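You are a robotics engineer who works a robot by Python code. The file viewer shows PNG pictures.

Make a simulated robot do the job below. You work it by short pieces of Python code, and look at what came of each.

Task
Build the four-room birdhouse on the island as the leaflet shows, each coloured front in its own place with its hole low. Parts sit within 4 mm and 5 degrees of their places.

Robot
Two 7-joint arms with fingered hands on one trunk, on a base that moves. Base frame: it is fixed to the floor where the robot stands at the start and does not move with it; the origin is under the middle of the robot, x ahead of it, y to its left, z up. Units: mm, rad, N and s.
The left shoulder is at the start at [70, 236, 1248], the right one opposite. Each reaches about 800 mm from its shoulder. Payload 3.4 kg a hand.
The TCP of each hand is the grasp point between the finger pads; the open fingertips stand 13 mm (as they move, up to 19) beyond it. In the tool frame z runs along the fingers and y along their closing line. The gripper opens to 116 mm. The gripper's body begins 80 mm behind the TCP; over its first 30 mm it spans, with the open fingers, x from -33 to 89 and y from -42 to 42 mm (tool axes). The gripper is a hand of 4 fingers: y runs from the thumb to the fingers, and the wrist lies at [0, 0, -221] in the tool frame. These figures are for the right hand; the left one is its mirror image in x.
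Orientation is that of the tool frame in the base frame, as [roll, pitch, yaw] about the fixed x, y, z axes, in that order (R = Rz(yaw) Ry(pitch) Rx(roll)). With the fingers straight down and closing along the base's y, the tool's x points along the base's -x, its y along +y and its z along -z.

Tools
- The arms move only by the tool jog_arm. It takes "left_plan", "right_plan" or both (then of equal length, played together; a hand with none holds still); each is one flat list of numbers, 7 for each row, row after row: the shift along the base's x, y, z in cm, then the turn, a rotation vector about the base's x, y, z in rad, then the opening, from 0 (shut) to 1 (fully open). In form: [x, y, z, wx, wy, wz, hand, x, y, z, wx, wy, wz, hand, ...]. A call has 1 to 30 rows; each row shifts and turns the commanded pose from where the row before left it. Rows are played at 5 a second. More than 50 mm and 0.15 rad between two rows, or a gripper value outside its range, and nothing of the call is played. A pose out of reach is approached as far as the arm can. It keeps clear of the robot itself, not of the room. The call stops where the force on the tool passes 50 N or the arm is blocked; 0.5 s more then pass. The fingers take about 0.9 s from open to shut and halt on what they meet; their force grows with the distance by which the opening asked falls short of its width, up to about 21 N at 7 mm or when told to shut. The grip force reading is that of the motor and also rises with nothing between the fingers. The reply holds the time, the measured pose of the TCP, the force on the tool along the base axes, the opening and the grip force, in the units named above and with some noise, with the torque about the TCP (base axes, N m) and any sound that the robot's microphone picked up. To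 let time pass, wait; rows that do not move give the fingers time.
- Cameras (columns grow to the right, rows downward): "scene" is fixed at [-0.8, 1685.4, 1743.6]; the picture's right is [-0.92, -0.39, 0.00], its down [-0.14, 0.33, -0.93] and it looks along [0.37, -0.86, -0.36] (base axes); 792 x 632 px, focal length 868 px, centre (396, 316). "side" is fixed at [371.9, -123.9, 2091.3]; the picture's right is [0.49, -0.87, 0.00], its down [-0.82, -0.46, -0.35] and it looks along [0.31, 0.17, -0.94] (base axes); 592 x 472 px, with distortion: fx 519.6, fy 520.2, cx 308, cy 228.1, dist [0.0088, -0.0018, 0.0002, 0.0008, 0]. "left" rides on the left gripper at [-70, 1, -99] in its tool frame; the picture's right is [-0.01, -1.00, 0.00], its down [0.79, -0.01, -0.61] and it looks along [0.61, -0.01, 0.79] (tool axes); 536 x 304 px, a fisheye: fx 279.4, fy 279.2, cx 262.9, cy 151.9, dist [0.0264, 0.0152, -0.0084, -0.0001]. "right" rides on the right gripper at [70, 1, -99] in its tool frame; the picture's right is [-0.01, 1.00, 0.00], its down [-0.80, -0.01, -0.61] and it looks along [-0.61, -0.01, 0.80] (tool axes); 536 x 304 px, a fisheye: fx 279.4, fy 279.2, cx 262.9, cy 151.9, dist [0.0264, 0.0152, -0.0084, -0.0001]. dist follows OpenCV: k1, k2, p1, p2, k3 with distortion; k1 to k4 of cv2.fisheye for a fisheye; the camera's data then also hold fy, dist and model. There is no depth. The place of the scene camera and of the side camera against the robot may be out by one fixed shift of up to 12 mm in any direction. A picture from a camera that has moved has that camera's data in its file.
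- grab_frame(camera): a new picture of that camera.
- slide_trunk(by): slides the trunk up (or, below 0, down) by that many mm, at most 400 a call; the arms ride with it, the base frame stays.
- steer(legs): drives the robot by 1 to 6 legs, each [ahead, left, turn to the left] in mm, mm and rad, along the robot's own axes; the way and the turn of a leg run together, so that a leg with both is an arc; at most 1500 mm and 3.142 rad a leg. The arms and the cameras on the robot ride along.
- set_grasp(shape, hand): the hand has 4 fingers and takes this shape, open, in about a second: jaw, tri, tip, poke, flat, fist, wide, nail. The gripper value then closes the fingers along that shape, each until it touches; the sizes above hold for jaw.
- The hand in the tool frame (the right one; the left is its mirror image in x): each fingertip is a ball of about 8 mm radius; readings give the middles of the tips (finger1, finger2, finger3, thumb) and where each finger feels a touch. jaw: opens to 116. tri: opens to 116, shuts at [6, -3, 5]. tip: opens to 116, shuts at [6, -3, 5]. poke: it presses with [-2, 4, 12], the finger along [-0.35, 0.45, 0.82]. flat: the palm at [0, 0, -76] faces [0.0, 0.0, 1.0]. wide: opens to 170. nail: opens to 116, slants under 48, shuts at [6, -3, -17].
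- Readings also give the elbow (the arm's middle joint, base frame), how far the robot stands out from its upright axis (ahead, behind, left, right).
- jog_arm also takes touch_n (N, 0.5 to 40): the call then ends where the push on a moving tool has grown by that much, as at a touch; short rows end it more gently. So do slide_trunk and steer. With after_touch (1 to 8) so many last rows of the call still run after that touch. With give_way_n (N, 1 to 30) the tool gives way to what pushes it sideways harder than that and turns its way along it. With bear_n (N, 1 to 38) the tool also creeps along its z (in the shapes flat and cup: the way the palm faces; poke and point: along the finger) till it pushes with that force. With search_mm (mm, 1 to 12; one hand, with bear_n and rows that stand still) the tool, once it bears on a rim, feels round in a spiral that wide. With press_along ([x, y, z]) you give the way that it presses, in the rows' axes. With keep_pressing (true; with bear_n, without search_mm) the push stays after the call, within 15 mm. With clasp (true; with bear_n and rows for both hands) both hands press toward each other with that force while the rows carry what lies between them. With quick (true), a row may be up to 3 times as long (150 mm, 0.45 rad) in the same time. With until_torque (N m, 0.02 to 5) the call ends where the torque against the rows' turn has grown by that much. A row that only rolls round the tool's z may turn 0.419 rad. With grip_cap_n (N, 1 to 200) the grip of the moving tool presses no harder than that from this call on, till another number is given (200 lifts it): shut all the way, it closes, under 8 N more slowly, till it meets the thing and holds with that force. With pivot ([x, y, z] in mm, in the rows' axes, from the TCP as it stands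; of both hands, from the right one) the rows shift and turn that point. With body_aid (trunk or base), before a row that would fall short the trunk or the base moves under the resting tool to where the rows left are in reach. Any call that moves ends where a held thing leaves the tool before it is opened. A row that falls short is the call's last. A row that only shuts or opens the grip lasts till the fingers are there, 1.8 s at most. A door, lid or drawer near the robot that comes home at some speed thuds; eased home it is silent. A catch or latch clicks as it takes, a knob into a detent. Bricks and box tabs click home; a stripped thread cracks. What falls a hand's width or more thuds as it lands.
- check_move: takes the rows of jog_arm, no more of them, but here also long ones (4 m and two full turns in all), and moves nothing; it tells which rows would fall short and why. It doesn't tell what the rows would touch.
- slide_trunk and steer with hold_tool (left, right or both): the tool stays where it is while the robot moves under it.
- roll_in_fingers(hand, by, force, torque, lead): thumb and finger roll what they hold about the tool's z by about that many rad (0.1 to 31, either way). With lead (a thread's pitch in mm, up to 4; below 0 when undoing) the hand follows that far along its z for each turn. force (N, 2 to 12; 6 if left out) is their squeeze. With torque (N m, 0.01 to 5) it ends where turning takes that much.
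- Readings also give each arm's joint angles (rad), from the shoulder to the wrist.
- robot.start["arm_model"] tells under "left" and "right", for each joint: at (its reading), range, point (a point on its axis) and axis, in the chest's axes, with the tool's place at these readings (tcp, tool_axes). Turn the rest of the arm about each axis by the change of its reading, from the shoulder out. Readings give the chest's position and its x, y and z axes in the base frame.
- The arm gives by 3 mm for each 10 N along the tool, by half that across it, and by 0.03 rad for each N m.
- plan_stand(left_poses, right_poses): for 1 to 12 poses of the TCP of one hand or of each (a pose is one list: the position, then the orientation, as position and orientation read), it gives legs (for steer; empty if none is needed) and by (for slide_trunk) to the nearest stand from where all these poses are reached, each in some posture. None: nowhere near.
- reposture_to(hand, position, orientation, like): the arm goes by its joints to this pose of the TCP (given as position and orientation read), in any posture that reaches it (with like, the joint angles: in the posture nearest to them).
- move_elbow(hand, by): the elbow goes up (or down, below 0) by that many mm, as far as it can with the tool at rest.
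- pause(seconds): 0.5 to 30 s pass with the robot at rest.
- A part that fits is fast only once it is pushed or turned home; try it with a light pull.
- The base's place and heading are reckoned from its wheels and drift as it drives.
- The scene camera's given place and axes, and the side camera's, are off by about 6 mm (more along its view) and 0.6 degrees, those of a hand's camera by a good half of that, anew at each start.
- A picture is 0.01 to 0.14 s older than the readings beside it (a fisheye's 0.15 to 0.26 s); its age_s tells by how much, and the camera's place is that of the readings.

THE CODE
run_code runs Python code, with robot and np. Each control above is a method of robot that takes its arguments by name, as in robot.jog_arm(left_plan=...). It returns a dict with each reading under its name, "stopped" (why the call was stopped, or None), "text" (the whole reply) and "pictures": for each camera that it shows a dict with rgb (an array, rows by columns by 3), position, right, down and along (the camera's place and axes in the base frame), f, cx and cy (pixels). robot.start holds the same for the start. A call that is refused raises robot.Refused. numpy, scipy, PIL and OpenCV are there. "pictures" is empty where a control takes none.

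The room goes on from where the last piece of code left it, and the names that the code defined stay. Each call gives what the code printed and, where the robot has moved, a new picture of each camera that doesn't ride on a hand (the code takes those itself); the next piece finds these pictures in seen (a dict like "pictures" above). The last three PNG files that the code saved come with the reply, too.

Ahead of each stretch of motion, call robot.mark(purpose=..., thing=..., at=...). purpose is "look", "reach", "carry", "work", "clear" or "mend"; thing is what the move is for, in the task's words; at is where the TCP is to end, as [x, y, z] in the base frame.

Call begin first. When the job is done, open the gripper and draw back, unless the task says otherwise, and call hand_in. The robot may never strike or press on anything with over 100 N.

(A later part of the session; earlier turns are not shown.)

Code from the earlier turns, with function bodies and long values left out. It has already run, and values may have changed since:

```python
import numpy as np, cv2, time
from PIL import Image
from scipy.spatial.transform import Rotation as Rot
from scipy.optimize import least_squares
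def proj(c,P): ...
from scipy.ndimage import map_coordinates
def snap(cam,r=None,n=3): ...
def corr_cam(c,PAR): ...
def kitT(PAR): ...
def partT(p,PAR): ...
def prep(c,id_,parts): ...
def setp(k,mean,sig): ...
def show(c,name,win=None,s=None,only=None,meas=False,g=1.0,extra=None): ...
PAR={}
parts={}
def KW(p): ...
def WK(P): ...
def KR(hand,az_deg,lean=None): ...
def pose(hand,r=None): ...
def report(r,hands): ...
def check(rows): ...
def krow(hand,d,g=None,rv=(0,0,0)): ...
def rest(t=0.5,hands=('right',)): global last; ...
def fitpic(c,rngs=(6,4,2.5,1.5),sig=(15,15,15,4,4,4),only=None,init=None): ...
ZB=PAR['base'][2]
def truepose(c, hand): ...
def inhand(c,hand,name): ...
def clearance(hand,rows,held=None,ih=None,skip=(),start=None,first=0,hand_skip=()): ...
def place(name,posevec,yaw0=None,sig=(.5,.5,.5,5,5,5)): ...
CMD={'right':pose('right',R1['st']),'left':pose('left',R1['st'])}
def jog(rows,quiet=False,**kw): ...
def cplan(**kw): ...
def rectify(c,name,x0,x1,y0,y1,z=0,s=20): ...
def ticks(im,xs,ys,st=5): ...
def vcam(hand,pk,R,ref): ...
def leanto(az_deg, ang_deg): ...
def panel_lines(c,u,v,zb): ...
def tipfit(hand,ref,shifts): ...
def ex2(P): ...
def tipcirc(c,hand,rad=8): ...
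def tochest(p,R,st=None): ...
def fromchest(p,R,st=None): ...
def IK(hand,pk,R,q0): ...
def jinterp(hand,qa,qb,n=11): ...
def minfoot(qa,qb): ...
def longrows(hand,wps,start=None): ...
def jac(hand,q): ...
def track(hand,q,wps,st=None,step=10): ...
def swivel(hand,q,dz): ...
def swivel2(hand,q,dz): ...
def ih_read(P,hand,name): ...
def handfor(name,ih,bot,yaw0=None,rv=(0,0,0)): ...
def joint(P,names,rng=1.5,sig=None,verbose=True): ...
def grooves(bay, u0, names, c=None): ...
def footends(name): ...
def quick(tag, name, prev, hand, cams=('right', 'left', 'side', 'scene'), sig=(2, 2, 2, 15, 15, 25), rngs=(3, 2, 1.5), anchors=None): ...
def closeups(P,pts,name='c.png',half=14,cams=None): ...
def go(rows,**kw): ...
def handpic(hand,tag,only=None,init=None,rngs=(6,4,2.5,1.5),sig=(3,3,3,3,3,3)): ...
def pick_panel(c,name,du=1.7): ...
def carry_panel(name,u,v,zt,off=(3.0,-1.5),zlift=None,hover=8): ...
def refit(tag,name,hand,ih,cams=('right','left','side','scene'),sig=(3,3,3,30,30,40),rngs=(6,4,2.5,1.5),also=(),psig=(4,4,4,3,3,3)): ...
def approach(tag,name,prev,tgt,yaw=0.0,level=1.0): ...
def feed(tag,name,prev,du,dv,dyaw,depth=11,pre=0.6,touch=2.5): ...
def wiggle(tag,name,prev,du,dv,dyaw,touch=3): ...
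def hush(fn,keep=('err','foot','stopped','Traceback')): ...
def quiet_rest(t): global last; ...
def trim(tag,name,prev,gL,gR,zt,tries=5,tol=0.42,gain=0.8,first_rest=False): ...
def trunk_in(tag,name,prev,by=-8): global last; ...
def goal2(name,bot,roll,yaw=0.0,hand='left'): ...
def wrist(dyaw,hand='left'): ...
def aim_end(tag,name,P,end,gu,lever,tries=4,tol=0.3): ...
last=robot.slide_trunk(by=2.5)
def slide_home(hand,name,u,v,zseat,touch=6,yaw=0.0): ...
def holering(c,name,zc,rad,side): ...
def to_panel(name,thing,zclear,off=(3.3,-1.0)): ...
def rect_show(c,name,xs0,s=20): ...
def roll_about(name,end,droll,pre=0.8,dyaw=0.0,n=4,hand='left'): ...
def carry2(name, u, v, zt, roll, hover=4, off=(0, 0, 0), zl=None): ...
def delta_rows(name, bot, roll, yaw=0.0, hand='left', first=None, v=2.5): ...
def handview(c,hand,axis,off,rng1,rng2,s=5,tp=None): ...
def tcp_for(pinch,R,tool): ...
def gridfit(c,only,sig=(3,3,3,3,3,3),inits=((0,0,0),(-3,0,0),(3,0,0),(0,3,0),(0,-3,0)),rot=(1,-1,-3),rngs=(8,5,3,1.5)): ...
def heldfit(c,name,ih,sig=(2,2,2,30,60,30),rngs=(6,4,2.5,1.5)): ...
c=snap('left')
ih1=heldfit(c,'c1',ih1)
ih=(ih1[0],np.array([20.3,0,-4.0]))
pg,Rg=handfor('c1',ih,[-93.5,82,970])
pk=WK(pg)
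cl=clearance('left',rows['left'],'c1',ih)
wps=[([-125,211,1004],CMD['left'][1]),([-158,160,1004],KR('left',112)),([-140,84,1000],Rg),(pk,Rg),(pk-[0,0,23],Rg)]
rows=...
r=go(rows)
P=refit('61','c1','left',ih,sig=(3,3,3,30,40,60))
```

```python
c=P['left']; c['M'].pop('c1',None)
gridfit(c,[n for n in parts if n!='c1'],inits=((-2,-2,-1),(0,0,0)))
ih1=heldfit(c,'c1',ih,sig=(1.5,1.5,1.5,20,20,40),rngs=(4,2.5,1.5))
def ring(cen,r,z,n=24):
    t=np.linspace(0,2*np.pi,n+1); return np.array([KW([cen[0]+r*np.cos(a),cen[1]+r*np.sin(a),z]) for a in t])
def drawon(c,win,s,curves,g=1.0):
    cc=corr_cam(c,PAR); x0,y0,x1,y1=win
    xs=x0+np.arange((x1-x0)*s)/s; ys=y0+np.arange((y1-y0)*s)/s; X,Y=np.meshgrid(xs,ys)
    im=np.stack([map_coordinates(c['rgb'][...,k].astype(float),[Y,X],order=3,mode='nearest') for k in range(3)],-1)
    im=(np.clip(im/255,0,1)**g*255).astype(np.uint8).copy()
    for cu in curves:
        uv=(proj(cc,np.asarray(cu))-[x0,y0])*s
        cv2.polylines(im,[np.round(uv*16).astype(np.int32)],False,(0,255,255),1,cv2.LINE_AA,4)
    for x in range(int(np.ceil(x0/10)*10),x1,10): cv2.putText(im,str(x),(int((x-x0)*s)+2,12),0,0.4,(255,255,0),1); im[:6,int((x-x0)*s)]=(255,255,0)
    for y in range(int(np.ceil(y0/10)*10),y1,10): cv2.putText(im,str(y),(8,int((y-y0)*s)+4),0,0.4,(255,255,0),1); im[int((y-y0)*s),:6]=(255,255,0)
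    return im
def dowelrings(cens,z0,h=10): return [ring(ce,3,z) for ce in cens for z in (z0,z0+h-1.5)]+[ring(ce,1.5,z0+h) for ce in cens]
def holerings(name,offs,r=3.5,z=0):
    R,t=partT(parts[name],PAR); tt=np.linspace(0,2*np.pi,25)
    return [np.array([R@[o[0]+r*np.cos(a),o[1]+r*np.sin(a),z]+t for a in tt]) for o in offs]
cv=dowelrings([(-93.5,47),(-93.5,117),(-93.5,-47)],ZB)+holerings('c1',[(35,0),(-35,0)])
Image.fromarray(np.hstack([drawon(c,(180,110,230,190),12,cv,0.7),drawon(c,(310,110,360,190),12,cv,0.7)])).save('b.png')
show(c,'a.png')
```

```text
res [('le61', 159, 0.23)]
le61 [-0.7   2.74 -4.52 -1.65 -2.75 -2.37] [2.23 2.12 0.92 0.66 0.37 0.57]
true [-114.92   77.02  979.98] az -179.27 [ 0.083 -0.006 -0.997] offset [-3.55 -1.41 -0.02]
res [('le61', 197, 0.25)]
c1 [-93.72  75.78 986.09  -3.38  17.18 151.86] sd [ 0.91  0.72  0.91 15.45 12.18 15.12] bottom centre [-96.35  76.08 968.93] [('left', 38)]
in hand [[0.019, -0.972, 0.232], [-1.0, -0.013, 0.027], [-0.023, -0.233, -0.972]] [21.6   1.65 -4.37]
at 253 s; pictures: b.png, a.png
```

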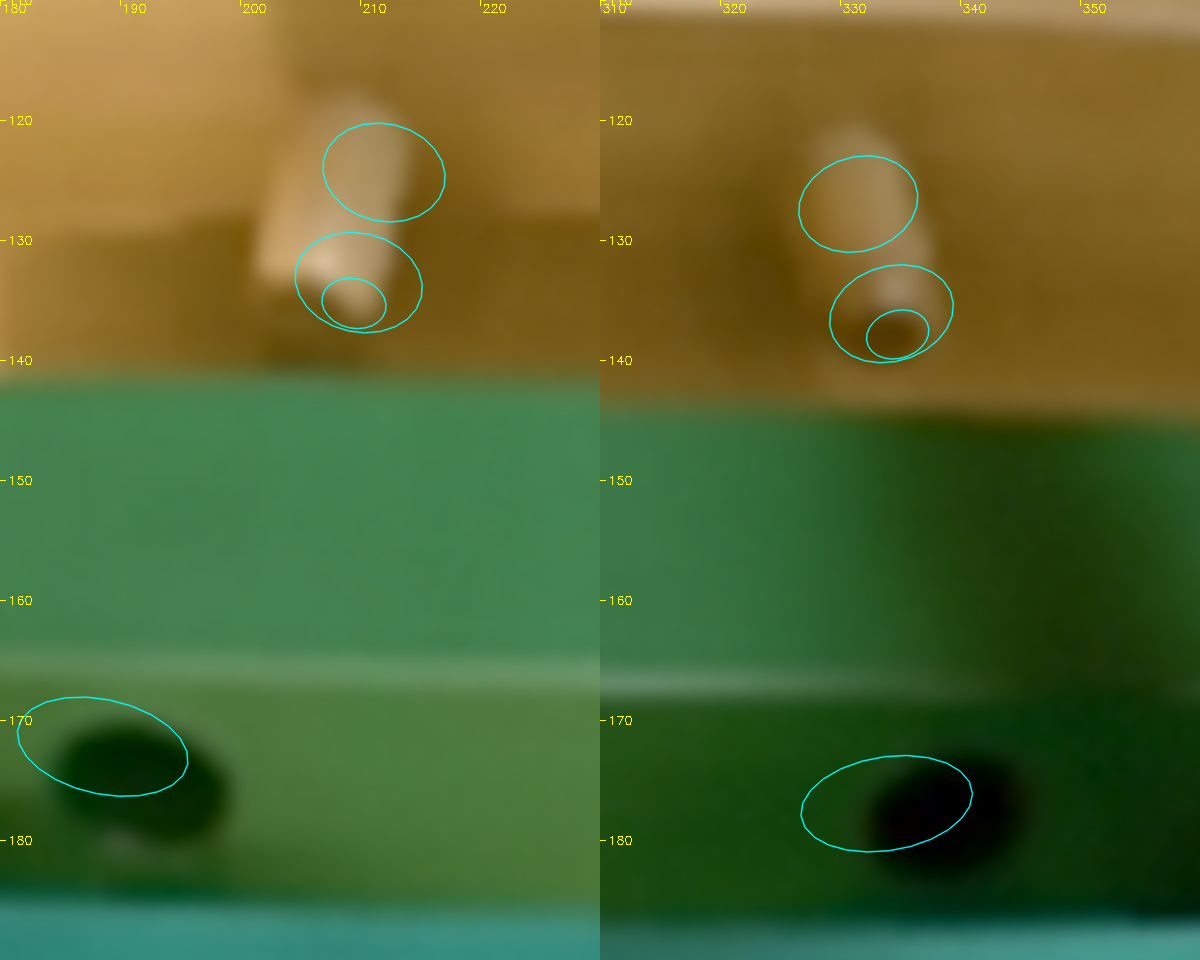

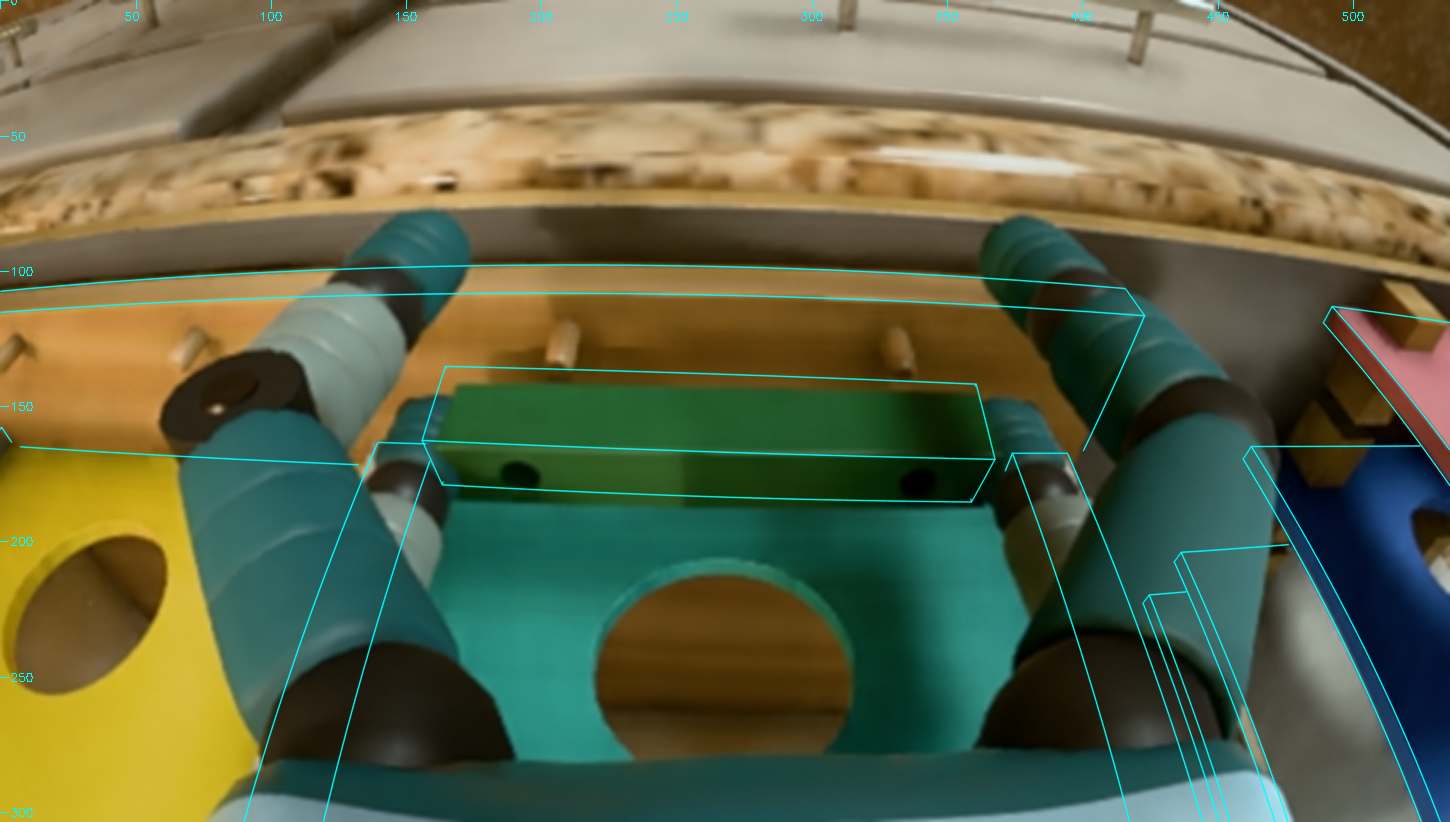

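```python
def samp(c,uv):
    return np.stack([map_coordinates(c['spl'][k],[uv[...,1].ravel(),uv[...,0].ravel()],order=3,prefilter=False,mode='nearest') for k in range(3)],-1).reshape(uv.shape[:-1]+(3,))
def edge_meas(c,cc,pts,tang,rng,minc=4):
    # for 3-D points on an edge (with tangents) find the strongest colour step across it; returns pixel, normal, strength
    uv=proj(cc,pts); t2=proj(cc,pts+tang*0.2)-uv; t2/=np.linalg.norm(t2,axis=1)[:,None]; n=np.c_[-t2[:,1],t2[:,0]]
    s=np.arange(-rng-0.5,rng+0.51,0.1); prof=sum(samp(c,uv[:,None]+s[None,:,None]*n[:,None]+k*t2[:,None]) for k in(-1,0,1))/3
    prof=np.clip(prof,1,None)**(1/1.0); g=np.linalg.norm(prof[:,10:]-prof[:,:-10],axis=-1); sm=s[5:-5]; i=g.argmax(1); ok=(i>0)&(i<len(sm)-1)&(g.max(1)>minc)
    return uv+sm[i][:,None]*n,n,ok
def curvefit(c,curves,x0,sig,rngs=(3,2,1.5),minc=4,verbose=True):
    # curves(x)->(points,tangents) in the world; fits x to the picture edges
    cs=c if isinstance(c,list) else [c]; x=np.array(x0,float); x0=x.copy(); sig=np.array(sig,float); ccs=[corr_cam(k,PAR) for k in cs]
    for rng in rngs:
        ms=[edge_meas(k,cc,*curves(x,k),rng,minc) for k,cc in zip(cs,ccs)]
        def res(x):
            out=[((proj(cc,curves(x,k)[0])-m[0])*m[1]).sum(1)[m[2]]/0.3 for k,cc,m in zip(cs,ccs,ms)]
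            return np.r_[np.concatenate(out),(x-x0)/sig]
        so=least_squares(res,x,loss='soft_l1',x_scale=sig); x=so.x
    sd=np.sqrt(np.diag(np.linalg.inv(so.jac.T@so.jac))); n=sum(m[2].sum() for m in ms)
    if verbose: print('fit',x.round(2),'sd',sd.round(2),'n',n,'rms px %.2f'%(np.sqrt(np.mean(so.fun[:n]**2))*0.3))
    return x
def poseT(x,yaw0):
    return kitT(PAR)[0]@Rot.from_rotvec(np.array([x[4],x[5],x[3]])/1e3).as_matrix()@Rot.from_euler('z',yaw0).as_matrix(),KW(x[:3])
def perch_curves(yaw0,H=17.4,Wd=14):
    def f(x,k):
        R,t=poseT(x,yaw0); cam=R.T@(corr_cam(k,PAR)['position']-t); sy=np.sign(cam[1]); P_=[];T_=[]
        for y,z in((sy*Wd/2,-H),(sy*Wd/2,0),(-sy*Wd/2,0)):
            for s in np.linspace(-42,42,15): P_.append([s,y,z]); T_.append([1,0,0])
        for sx in(-1,1):
            for a in np.linspace(0,2*np.pi,12,endpoint=False): P_.append([sx*35+3.5*np.cos(a),3.5*np.sin(a),0]); T_.append([-np.sin(a),np.cos(a),0])
        return np.array(P_)@R.T+t,np.array(T_)@R.T
    return f
def perchfit(c,name,ih,sig=(2,2,2,30,60,60),rngs=(4,2.5,1.5)):
    hand=c['name']; p,R=truepose(c,hand); Rw=R@ih[0]; tw=R@ih[1]+p; y0=parts[name].get('yaw0') or 0
    rv=Rot.from_matrix(kitT(PAR)[0].T@Rw@Rot.from_euler('z',-y0).as_matrix()).as_rotvec()*1e3
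    x=curvefit(c,perch_curves(y0),np.r_[WK(tw),rv[2],rv[0],rv[1]],sig,rngs)
    key=name+'_'+c['id']; setp(key,x,sig); parts[name]=dict(parts[name],pose=key); c['parts'][name]=parts[name]
    R_,t_=partT(parts[name],PAR); hb=np.array([WK(R_@[s,0,-17.4]+t_) for s in(35,-35)]); print('holes below',hb.round(2).tolist())
    o=inhand(c,hand,name); print('in hand',o[0].round(3).tolist(),o[1].round(2)); return o,hb
c['M'].pop('c1',None); gridfit(c,[n for n in parts if n!='c1'],inits=((-2,-2,-1),))
ih1,hb=perchfit(c,'c1',(ih[0],np.array([20.0,0.2,-4.3])))
def dowel_curves(z0,hs=(1.5,3,4.5,6,7.5)):
    def f(x,k):
        cam=WK(corr_cam(k,PAR)['position']); d=cam[:2]-x[:2]; d/=np.linalg.norm(d); n=np.array([-d[1],d[0]]); P_=[];T_=[]
        for s in(-1,1):
            for h in hs: P_.append(KW(np.r_[x[:2]+s*3*n,z0+h])); T_.append([0,0,1.])
        for a in(-0.9,-0.45,0,0.45,0.9):
            e=d*np.cos(a)+n*np.sin(a); P_.append(KW(np.r_[x[:2]+3*e,z0])); T_.append(kitT(PAR)[0]@np.r_[-e[1],e[0],0])
        return np.array(P_),np.array(T_)
    return f
dw=[curvefit(c,dowel_curves(ZB),[-94.7,v],(2,2),rngs=(3,2,1.5),minc=3) for v in (116.7,45.7,-47)]
cv=dowelrings(dw,ZB)+holerings('c1',[(35,0),(-35,0)])
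Image.fromarray(np.hstack([drawon(c,(180,110,230,190),12,cv,0.7),drawon(c,(310,110,360,190),12,cv,0.7)])).save('b.png')
show(c,'a.png')
```

```text
res [('le61', 159, 0.23)]
le61 [-0.7   2.74 -4.52 -1.65 -2.75 -2.37] [2.23 2.12 0.92 0.66 0.37 0.57]
true [-114.92   77.02  979.98] az -179.27 [ 0.083 -0.006 -0.997] offset [-3.55 -1.41 -0.02]
fit [-93.16  75.87 984.04 -32.48 -30.56 418.67] sd [ 0.42  0.33  0.4  25.94 16.54 11.88] n 26 rms px 0.45
holes below [[-99.42, 110.31, 966.65], [-101.05, 40.39, 969.65]]
in hand [[0.032, -0.876, 0.481], [-0.999, -0.047, -0.018], [0.038, -0.48, -0.877]] [22.01  1.45 -2.23]
fit [-94.97 115.65] sd [0.14 0.1 ] n 13 rms px 0.19
fit [-94.74  45.19] sd [0.13 0.07] n 15 rms px 0.25
fit [-94.58 -48.71] sd [0.13 0.15] n 15 rms px 0.63
at 253 s; pictures: b.png, a.png
```

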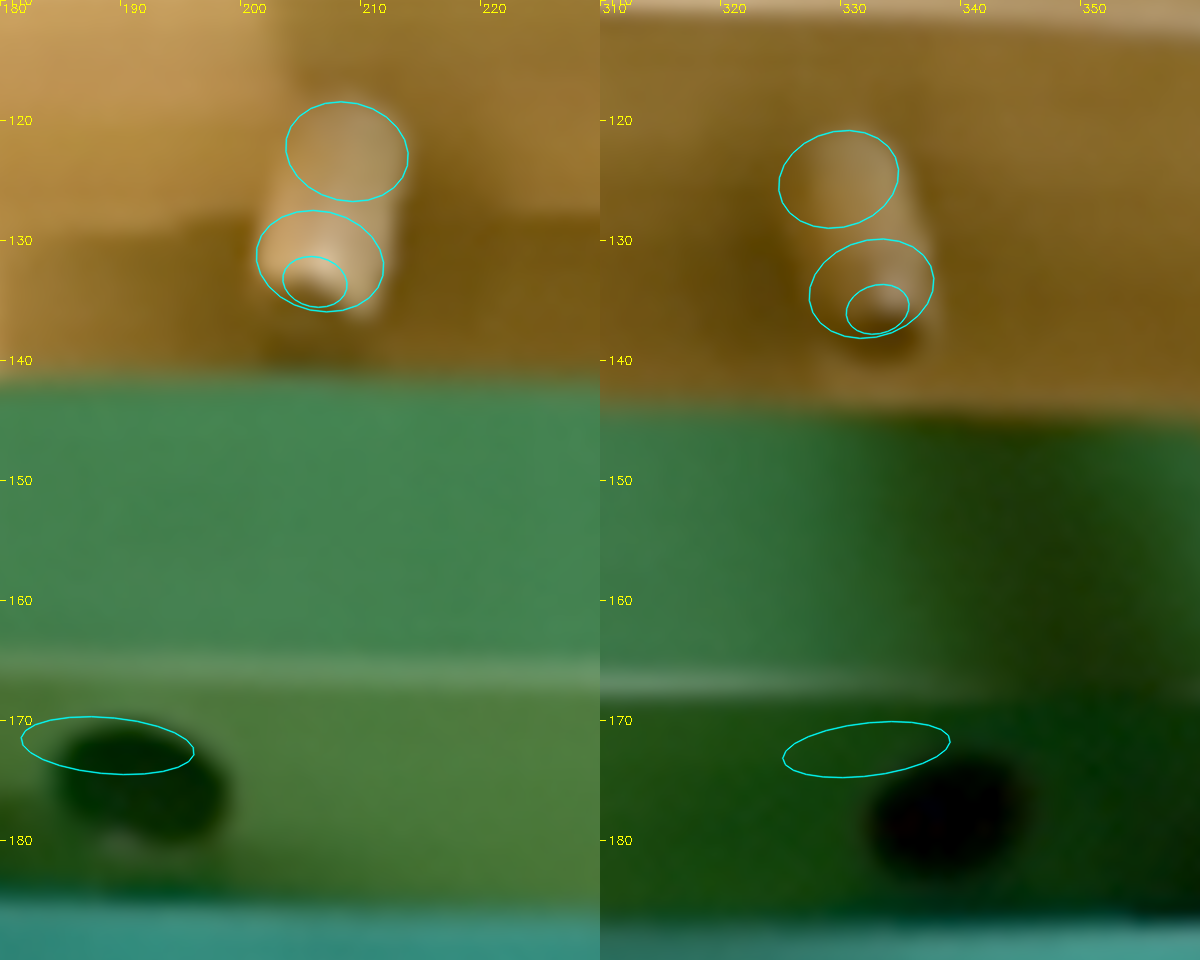

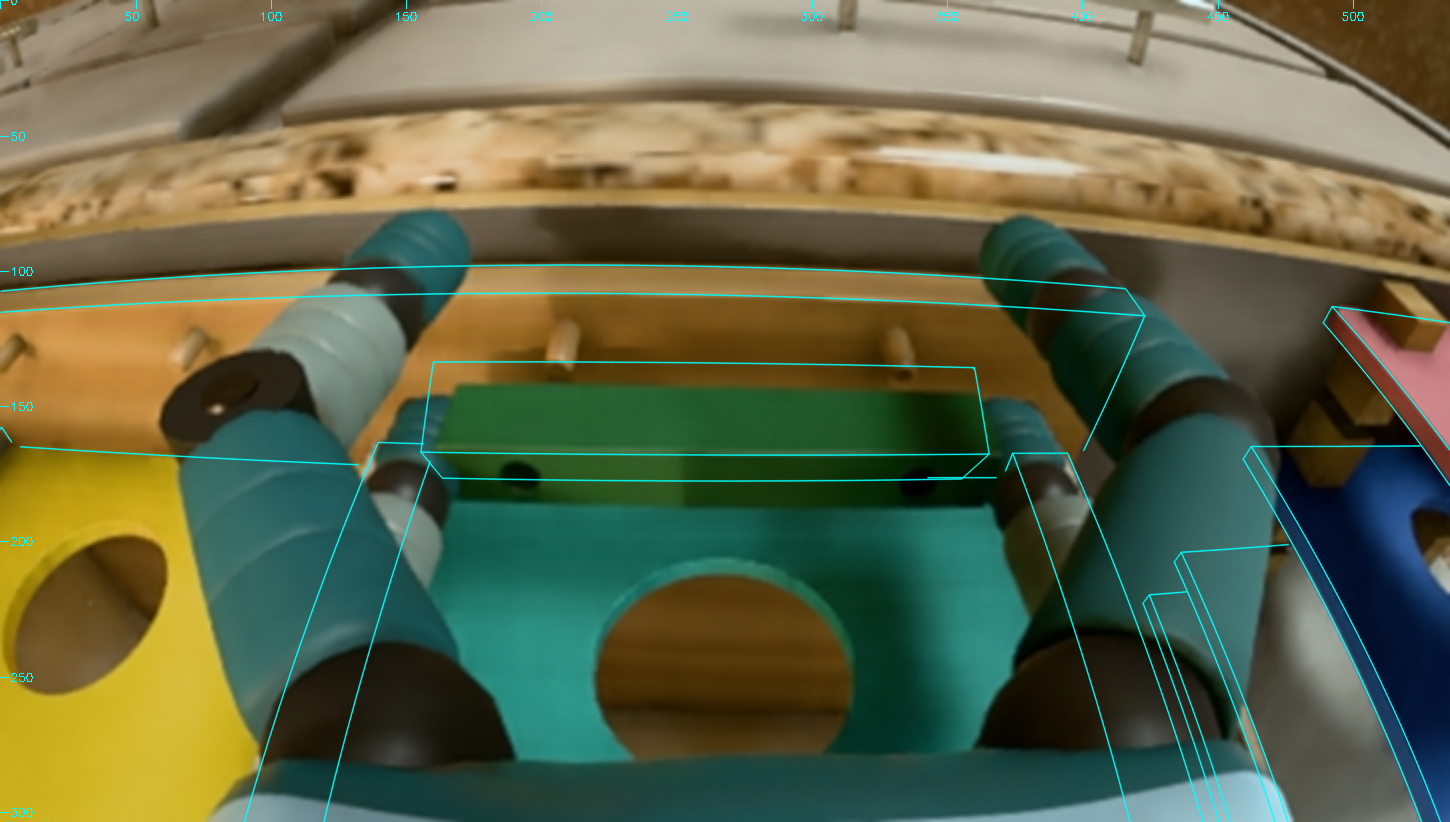

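```python
def blob(c,px,r=9):
    for it in range(3):
        x0,y0=int(round(px[0])),int(round(px[1])); w=c['rgb'][y0-r+3:y0+r-2,x0-r:x0+r+1,1].astype(float); bg=np.median(np.r_[w[:,0],w[:,-1]]); m=np.clip((0.5*(bg+w.min())-w),0,None)>0
        yy,xx=np.nonzero(m); px=(x0-r+xx.mean(),y0-r+3+yy.mean())
    return np.array(px)
def perchfit(c,name,holes,R0=None,sig=(2,2,2,30,60,60),rngs=(2.5,1.5,1.5)):
    y0=parts[name].get('yaw0') or 0; cc=corr_cam(c,PAR); hs=np.array([blob(c,h) for h in holes]); hand=c['name']
    p,R=truepose(c,hand); Rw=R@ih[0]; tw=R@ih[1]+p
    rv=Rot.from_matrix(kitT(PAR)[0].T@Rw@Rot.from_euler('z',-y0).as_matrix()).as_rotvec()*1e3; x0=np.r_[WK(tw),rv[2],rv[0],rv[1]]
    def res(x):
        R_,t_=poseT(x,y0); uv=proj(cc,np.array([R_@[s,0,0]+t_ for s in(35,-35)])); uv=uv[np.argsort(uv[:,0])]
        return np.r_[(uv-hs[np.argsort(hs[:,0])]).ravel()/0.3,(x-x0)/np.array([4,4,4,30,30,30])]
    x1=least_squares(res,x0).x; print('holes',hs.round(1).tolist(),'start',x1.round(1))
    x=curvefit(c,perch_curves(y0),x1,sig,rngs)
    key=name+'_'+c['id']; setp(key,x,sig); parts[name]=dict(parts[name],pose=key); c['parts'][name]=parts[name]
    R_,t_=partT(parts[name],PAR); hb=np.array([WK(R_@[s,0,-17.4]+t_) for s in(35,-35)]); hb=hb[np.argsort(-hb[:,1])]; print('holes below',hb.round(2).tolist())
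    o=inhand(c,hand,name); print('in hand',o[0].round(3).tolist(),o[1].round(2)); return o,hb
ih1,hb=perchfit(c,'c1',[(191.7,175.7),(339.2,178.2)])
cv=dowelrings(dw,ZB)+holerings('c1',[(35,0),(-35,0)])
Image.fromarray(np.hstack([drawon(c,(180,110,230,190),12,cv,0.7),drawon(c,(310,110,360,190),12,cv,0.7)])).save('b.png')
show(c,'a.png')
```

```text
holes [[191.5, 175.7], [339.2, 178.3]] start [-94.6  77.7 988.4   3.5   4.5   3.6]
fit [-93.47  77.81 987.52   7.18   5.69  -4.79] sd [ 0.18  0.16  0.17 10.5  10.05  6.18] n 68 rms px 0.47
holes below [[-93.64, 112.91, 970.32], [-93.14, 42.91, 969.92]]
in hand [[0.006, -0.997, 0.078], [-1.0, -0.005, 0.013], [-0.013, -0.078, -0.997]] [22.01 -0.47 -5.74]
at 253 s; pictures: b.png, a.png
```

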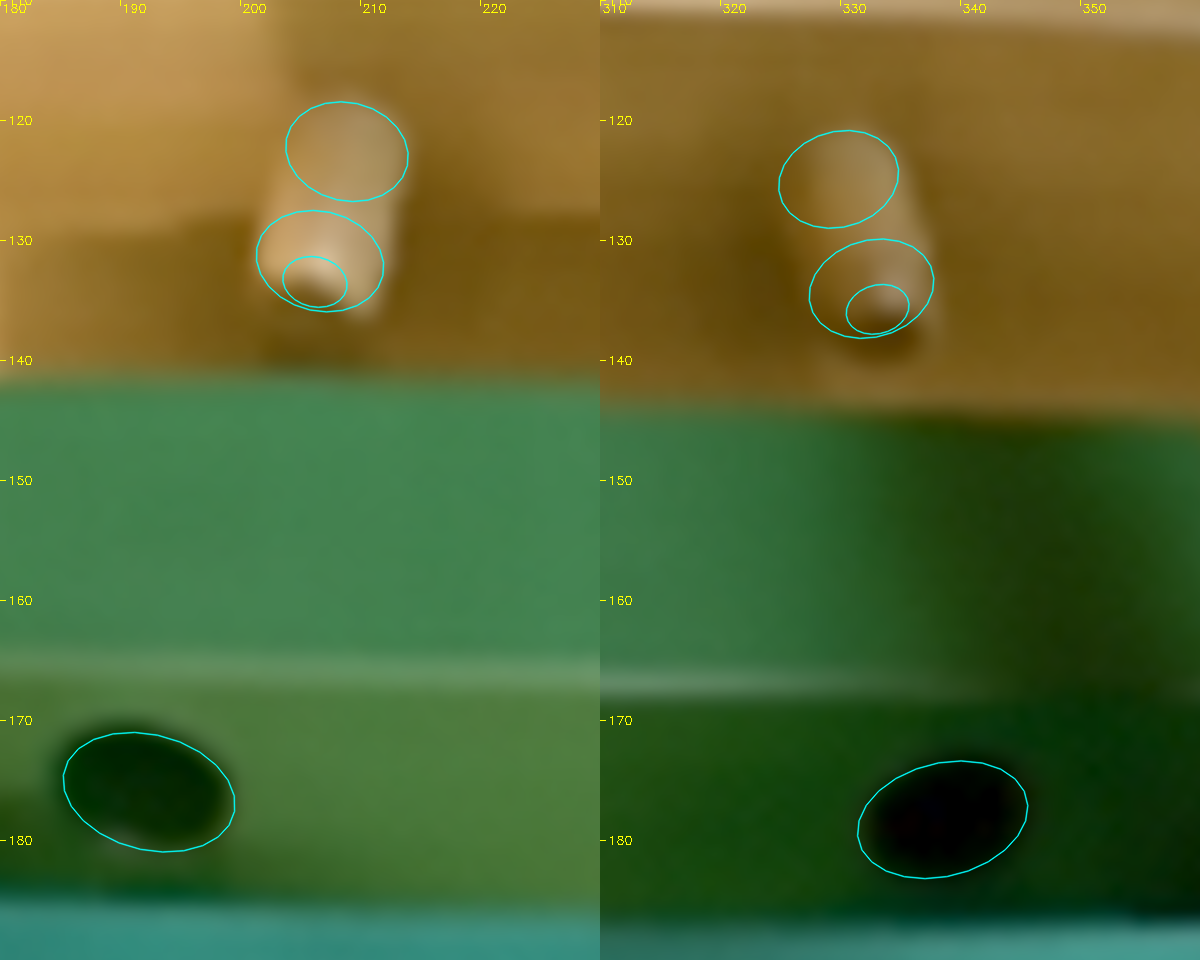

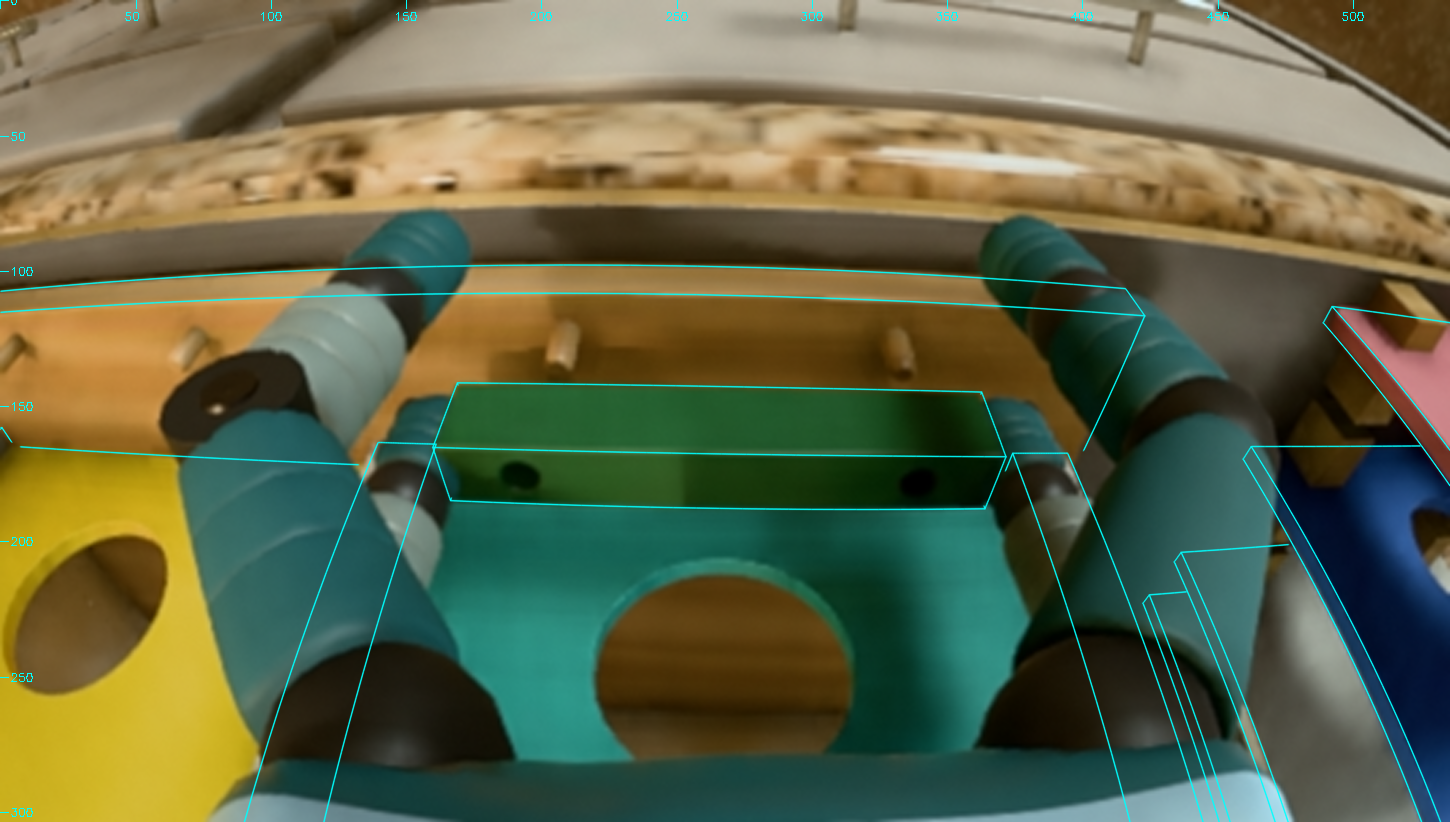

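```python
ih=ih1
r=jog({'left':np.array([krow('left',[-1.8/3,2.5/3,-8.3/3],rv=(0,0,-0.001))]*3)},quiet=True); quiet_rest(0.5)
def perch_check(tag,hand,name,holes,dowels,z0,prev):
    c=snap(hand); prep(c,hand[:2]+tag,parts); hush(lambda:fitpic(c,rngs=(4,2.5,1.5),sig=(3,3,3,3,3,3),only=[n for n in parts if n!=name],init=PAR['pic_'+prev['id']].copy()),keep=('res',))
    o,hb=perchfit(c,name,holes); dw=np.array([curvefit(c,dowel_curves(z0,hs=(1,2,3,4)),d,(1.5,1.5),rngs=(2.5,1.5),minc=3,verbose=False) for d in dowels])
    print('dowels',dw.round(2).tolist(),'error',(dw-hb[:,:2]).round(2).tolist(),'height',(hb[:,2]-z0).round(1))
    Image.fromarray(drawon(c,(150,110,390,200),6,dowelrings(dw,z0,12)+holerings(name,[(35,0),(-35,0)])+holerings(name,[(35,0),(-35,0)],z=-17.4),0.7)).save('a.png')
    return c,hb,dw
c,hb,dw2=perch_check('62','left','c1',[(191.7,175.7),(339.2,178.2)],dw[:2],ZB,c)
```

```text
res [('le62', 148, 0.24)]
holes [[191.7, 175.7], [339.6, 178.2]] start [-96.5  81.  980.5   6.1   6.4  -4.1]
fit [-95.43  80.96 979.69   4.02   4.79 -11.76] sd [0.21 0.16 0.18 9.93 9.79 6.31] n 69 rms px 0.53
holes below [[-95.37, 116.05, 962.46], [-95.08, 46.05, 962.13]]
in hand [[0.009, -0.997, 0.07], [-1.0, -0.008, 0.012], [-0.012, -0.07, -0.997]] [20.64  0.7  -5.  ]
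dowels [[-94.94, 115.46], [-94.94, 45.55]] error [[0.43, -0.59], [0.14, -0.5]] height [15.6 15.3]
at 255 s; pictures: scene, side, a.png
```

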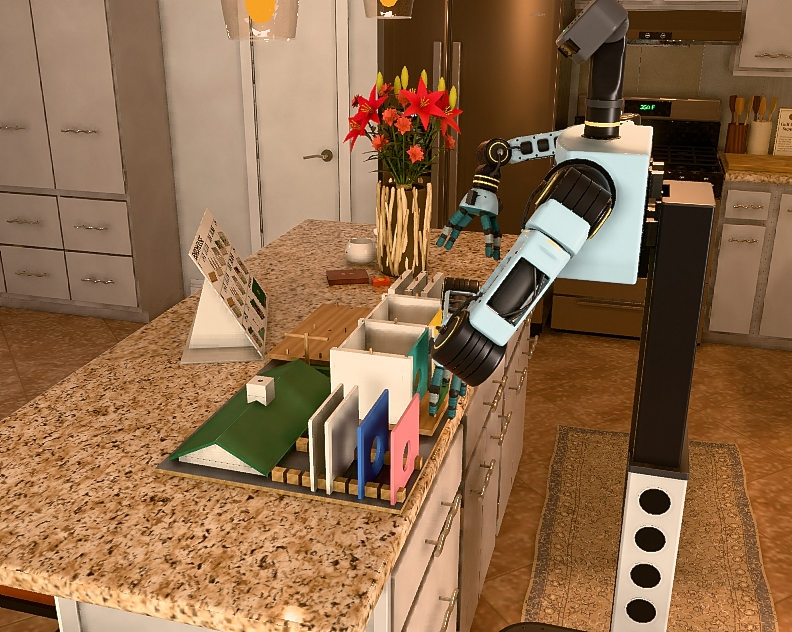

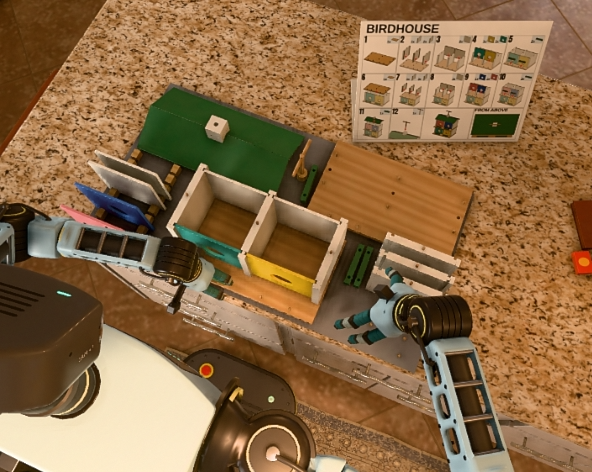

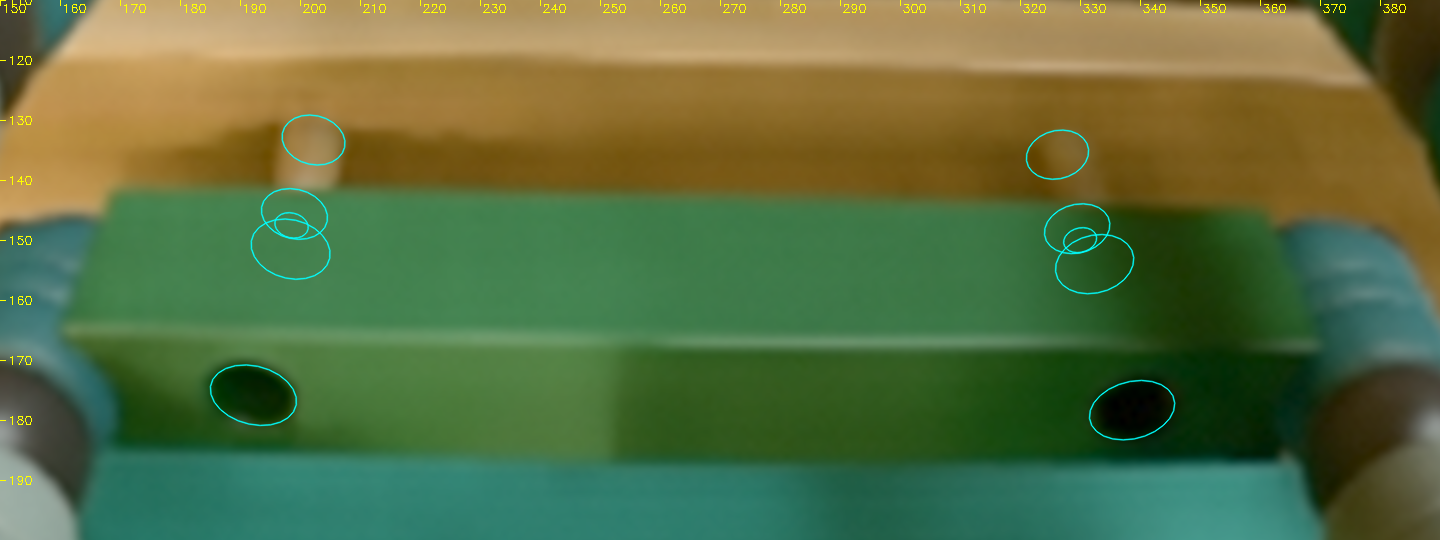

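```python
z0=WK(pose('left')[0])[2]
r=jog({'left':np.array([krow('left',[0.1,-0.15,-1.6])]*2+[krow('left',[0,0,-1.8])]*8)},touch_n=3,quiet=True); print(r['stopped']); rest(hands=('left',)); print('went',z0-WK(pose('left')[0])[2])
c2_=snap('left'); prep(c2_,'le63',parts); hush(lambda:fitpic(c2_,rngs=(4,2.5,1.5),sig=(3,3,3,3,3,3),only=[n for n in parts if n!='c1'],init=PAR['pic_le62'].copy()),keep=('res',))
o,hb=perchfit(c2_,'c1',[(191.7,175.7),(339.2,178.2)]); show(c2_,'a.png')
```

```text
stopped in row 10 (left hand): the force on the tool changed by as much as was asked; the commanded pose now lies on the row's line, as far along as the tool got
t 257.9 stopped None
left kit [-112.06   82.84  959.6 ] az -179.51 z-axis [0.0819, -0.0029, -0.9966] F [ 0.2 -2.2  1. ] T [ 0.11 -0.03  0.  ] w 84.9 gf 0.1 q [0.534, 0.567, -1.382, 2.0, -2.595, 1.524, 2.941]
  | left_fingertips: [[-19.1, 49.0, 4.8], [19.4, 55.1, 4.1], [18.7, -53.4, 4.4], [-17.5, -48.8, 5.5]]
  | left_touch: [-, [18.8, 51.3, 1.1], [17.5, -50.3, 1.6], -]
went 14.0
res [('le63', 139, 0.21)]
holes [[191.3, 175.8], [338.2, 177.9]] start [-95.6  80.6 966.7   8.8   6.9  -3.3]
fit [-94.41  80.43 965.75  -7.9   -6.86   6.45] sd [ 0.24  0.17  0.22 10.98 10.35  6.01] n 65 rms px 0.49
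holes below [[-94.25, 115.31, 948.11], [-94.8, 45.32, 948.6]]
in hand [[0.021, -0.996, 0.088], [-1.0, -0.021, -0.003], [0.005, -0.088, -0.996]] [21.71  2.36 -3.69]
at 258 s; pictures: scene, side, a.png
```

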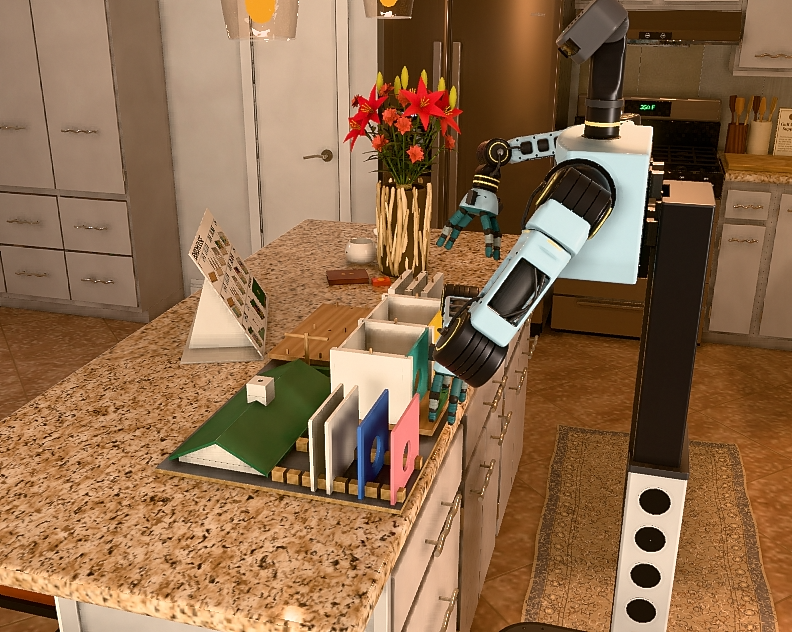

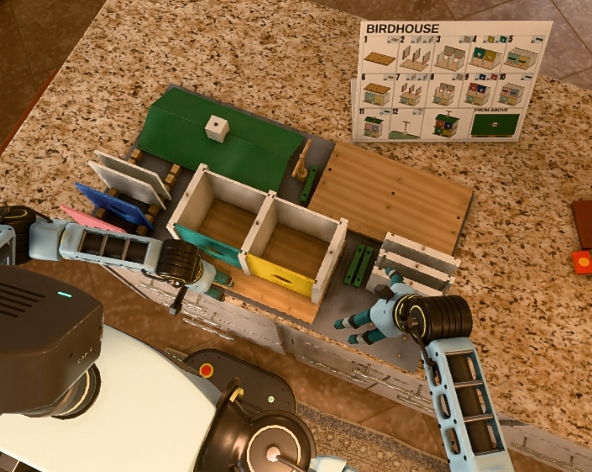

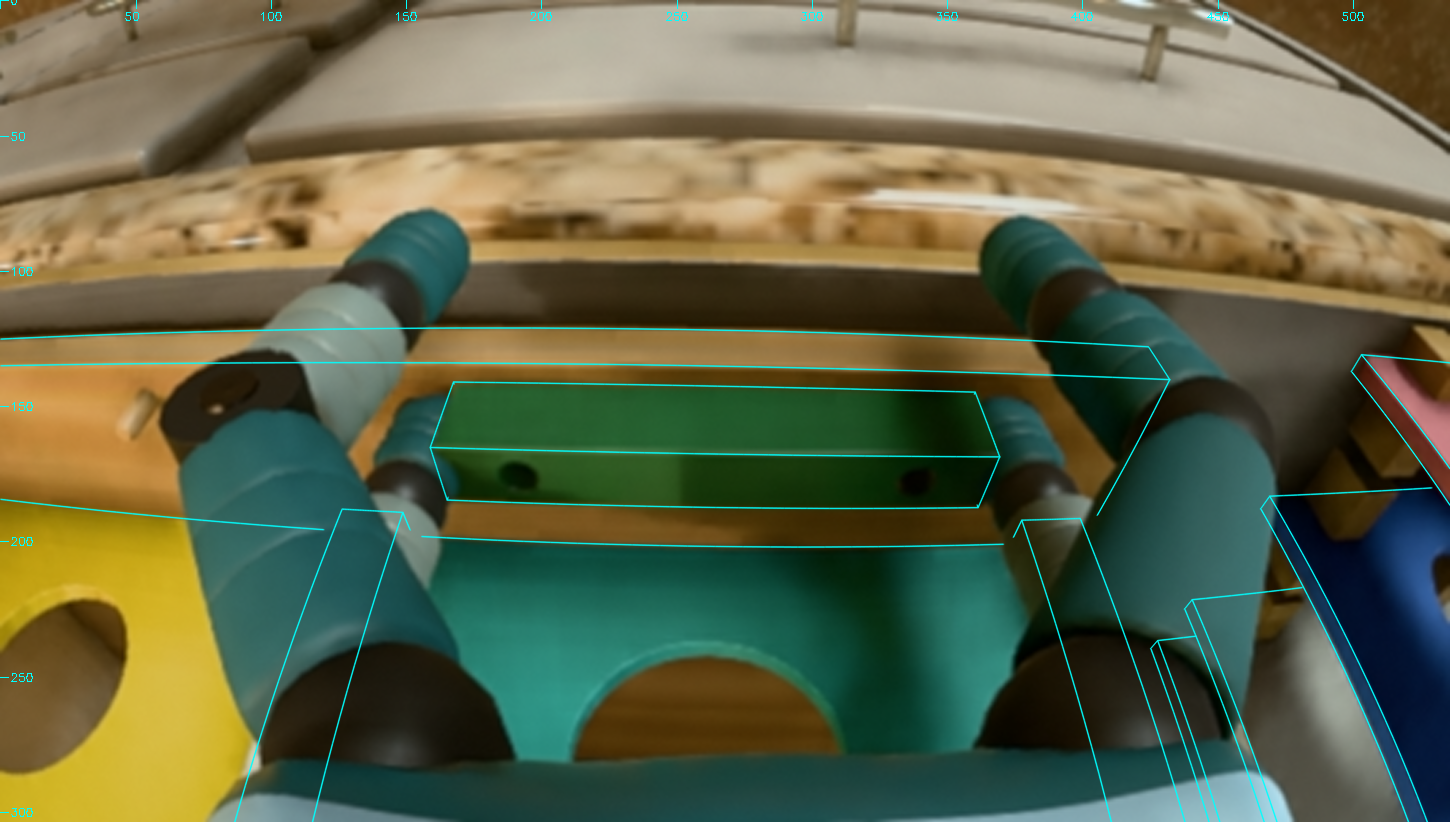

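```python
place('c1',[-94.9,81.5,ZB+17.4,0,0,0],np.pi/2)
a2=PAR[parts['c2']['pose']]; D=150
R2=KR('right',-90+np.degrees(a2[3]/1e3),leanto(90+2.5,27)); t2=tcp_for([a2[0],a2[1],938.5],R2,[19,0,5.5]); print(t2)
pr=WK(CMD['right'][0])
wr=[([20,-215,1175],KR('right',-100,leanto(80,26))),(t2+[0,-4,28+D],R2),(t2+[0,0,D],R2)]
q,w=track('right',last['right_joint angles'],wr); print(q.round(2),w)
R3=KR('right',-180,leanto(0,27)); t3=tcp_for([-94.9,-81.5,ZB+11],R3,[19,0,5.5]); print(t3)
w2=[(t2+[0,0,D+28],R2),([60,-120,1135],KR('right',-115,leanto(65,27))),([-110,-110,1130],KR('right',-170,leanto(10,27))),(t3+[-15,0,40],R3),(t3,R3)]
q2,w=track('right',q,w2); print(q2.round(2),w)
print(check(longrows('right',wr+w2)))
pl_=WK(CMD['left'][0])
wl=[(pl_+[-4,0,40],CMD['left'][1]),([-125,130,1140],KR('left',150)),([-60,190,1270],KR('left',80))]
ql,w=track('left',last['left_joint angles'],wl); print(ql.round(2),w)
print(check(longrows('left',wl)))
```

```text
[209.079 -23.294 952.026]
[ 1.36  0.03 -1.58  0.37 -1.16  1.25  0.18] 0.0
[-80.468 -81.5   971.359]
[ 0.63  0.73 -1.51  2.12 -2.82  1.39  3.  ] 31.8
right hand would fall short: row 6, 7, 8 (row 6: joint 4 at its end (1 is at the shoulder); short by 65.0 mm and 0.367 rad; another posture of the arm reaches the last pose; with body_aid the robot looks for a place from which the rows are in reach)
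right fingertips at the last pose, as now bent (base frame): [[548.0, 111.0, 958.0], [581.0, 116.0, 975.0], [597.0, -17.0, 975.0], [564.0, -20.0, 958.0]]
[ 1.17  0.87 -0.9   2.26 -1.54  2.01  1.14] 0.0
every row is in reach
left fingertips at the last pose, as now bent (base frame): [[513.0, 341.0, 1265.0], [505.0, 303.0, 1266.0], [614.0, 297.0, 1267.0], [611.0, 334.0, 1266.0]]
at 258 s; pictures: scene, side
```

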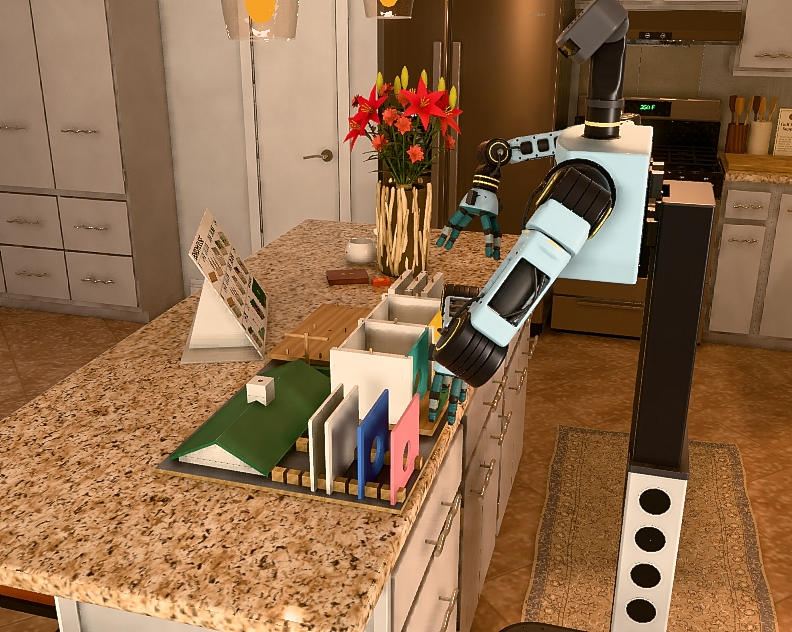

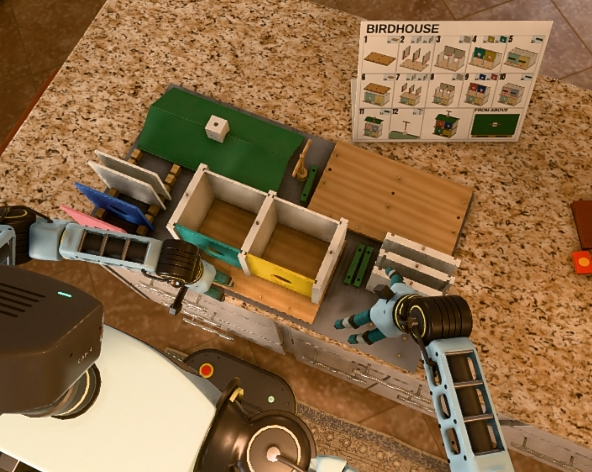

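```python
R2=KR('right',90+np.degrees(a2[3]/1e3),leanto(90+2.5,27)); t2=tcp_for([a2[0],a2[1],938.5],R2,[-19,0,5.5]); print(t2,(kitT(PAR)[0].T@R2).round(2))
wr=[([-10,-235,1180],KR('right',-40,leanto(75,20))),([90,-150,1170],KR('right',30,leanto(85,22))),(t2+[-15,-10,32+D],R2),(t2+[0,0,28+D],R2),(t2+[0,0,D],R2)]
q,w=track('right',last['right_joint angles'],wr); print(q.round(2),w)
R3=KR('right',0,leanto(0,27)); t3=tcp_for([-94.9,-81.5,ZB+11],R3,[-19,0,5.5]); print(t3)
w2=[(t2+[0,0,D+28],R2),([40,-82,1135],KR('right',40,leanto(45,10))),([-100,-82,1130],KR('right',0,leanto(0,5))),(t3+[-18,0,40],R3),(t3,R3)]
q2,w=track('right',q,w2); print(q2.round(2),w)
print(check(longrows('right',wr+w2)))
wl=[(pl_+[-4,0,40],CMD['left'][1]),([-125,140,1140],KR('left',150)),([-20,250,1250],KR('left',75))]
ql,w=track('left',last['left_joint angles'],wl); print(ql.round(2),w)
print(check(longrows('left',wl)))
dn=np.array([np.r_[0,0,-(28+D)/100,0,0,0,1]]*10); print(clearance('right',dn,start=(KW(t2+[0,0,28+D]),R2)))
```

```text
[209.079 -23.294 952.026] [[-0.04  1.   -0.02]
 [ 0.89  0.04  0.45]
 [ 0.45  0.   -0.89]]
[ 1.34  0.03 -1.48  0.37 -1.26  1.27 -2.96] 0.0
[-80.468 -81.5   971.359]
[ 1.2   0.55 -2.2   2.14 -2.81  1.31  0.46] 0.3
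every row is in reach
right fingertips at the last pose, as now bent (base frame): [[597.0, -16.0, 975.0], [563.0, -21.0, 958.0], [548.0, 112.0, 958.0], [580.0, 115.0, 974.0]]
[ 1.1   1.04 -0.87  2.15 -1.62  1.93  0.76] 0.0
every row is in reach
left fingertips at the last pose, as now bent (base frame): [[548.0, 409.0, 1245.0], [537.0, 373.0, 1246.0], [645.0, 357.0, 1247.0], [645.0, 394.0, 1246.0]]
[('hand-floor', 1.8, 9), ('hand-c2', 8.0, 9), ('hand-roofb', 21.3, 9), ('hand-roofc', 21.8, 9)]
at 258 s; pictures: scene, side
```

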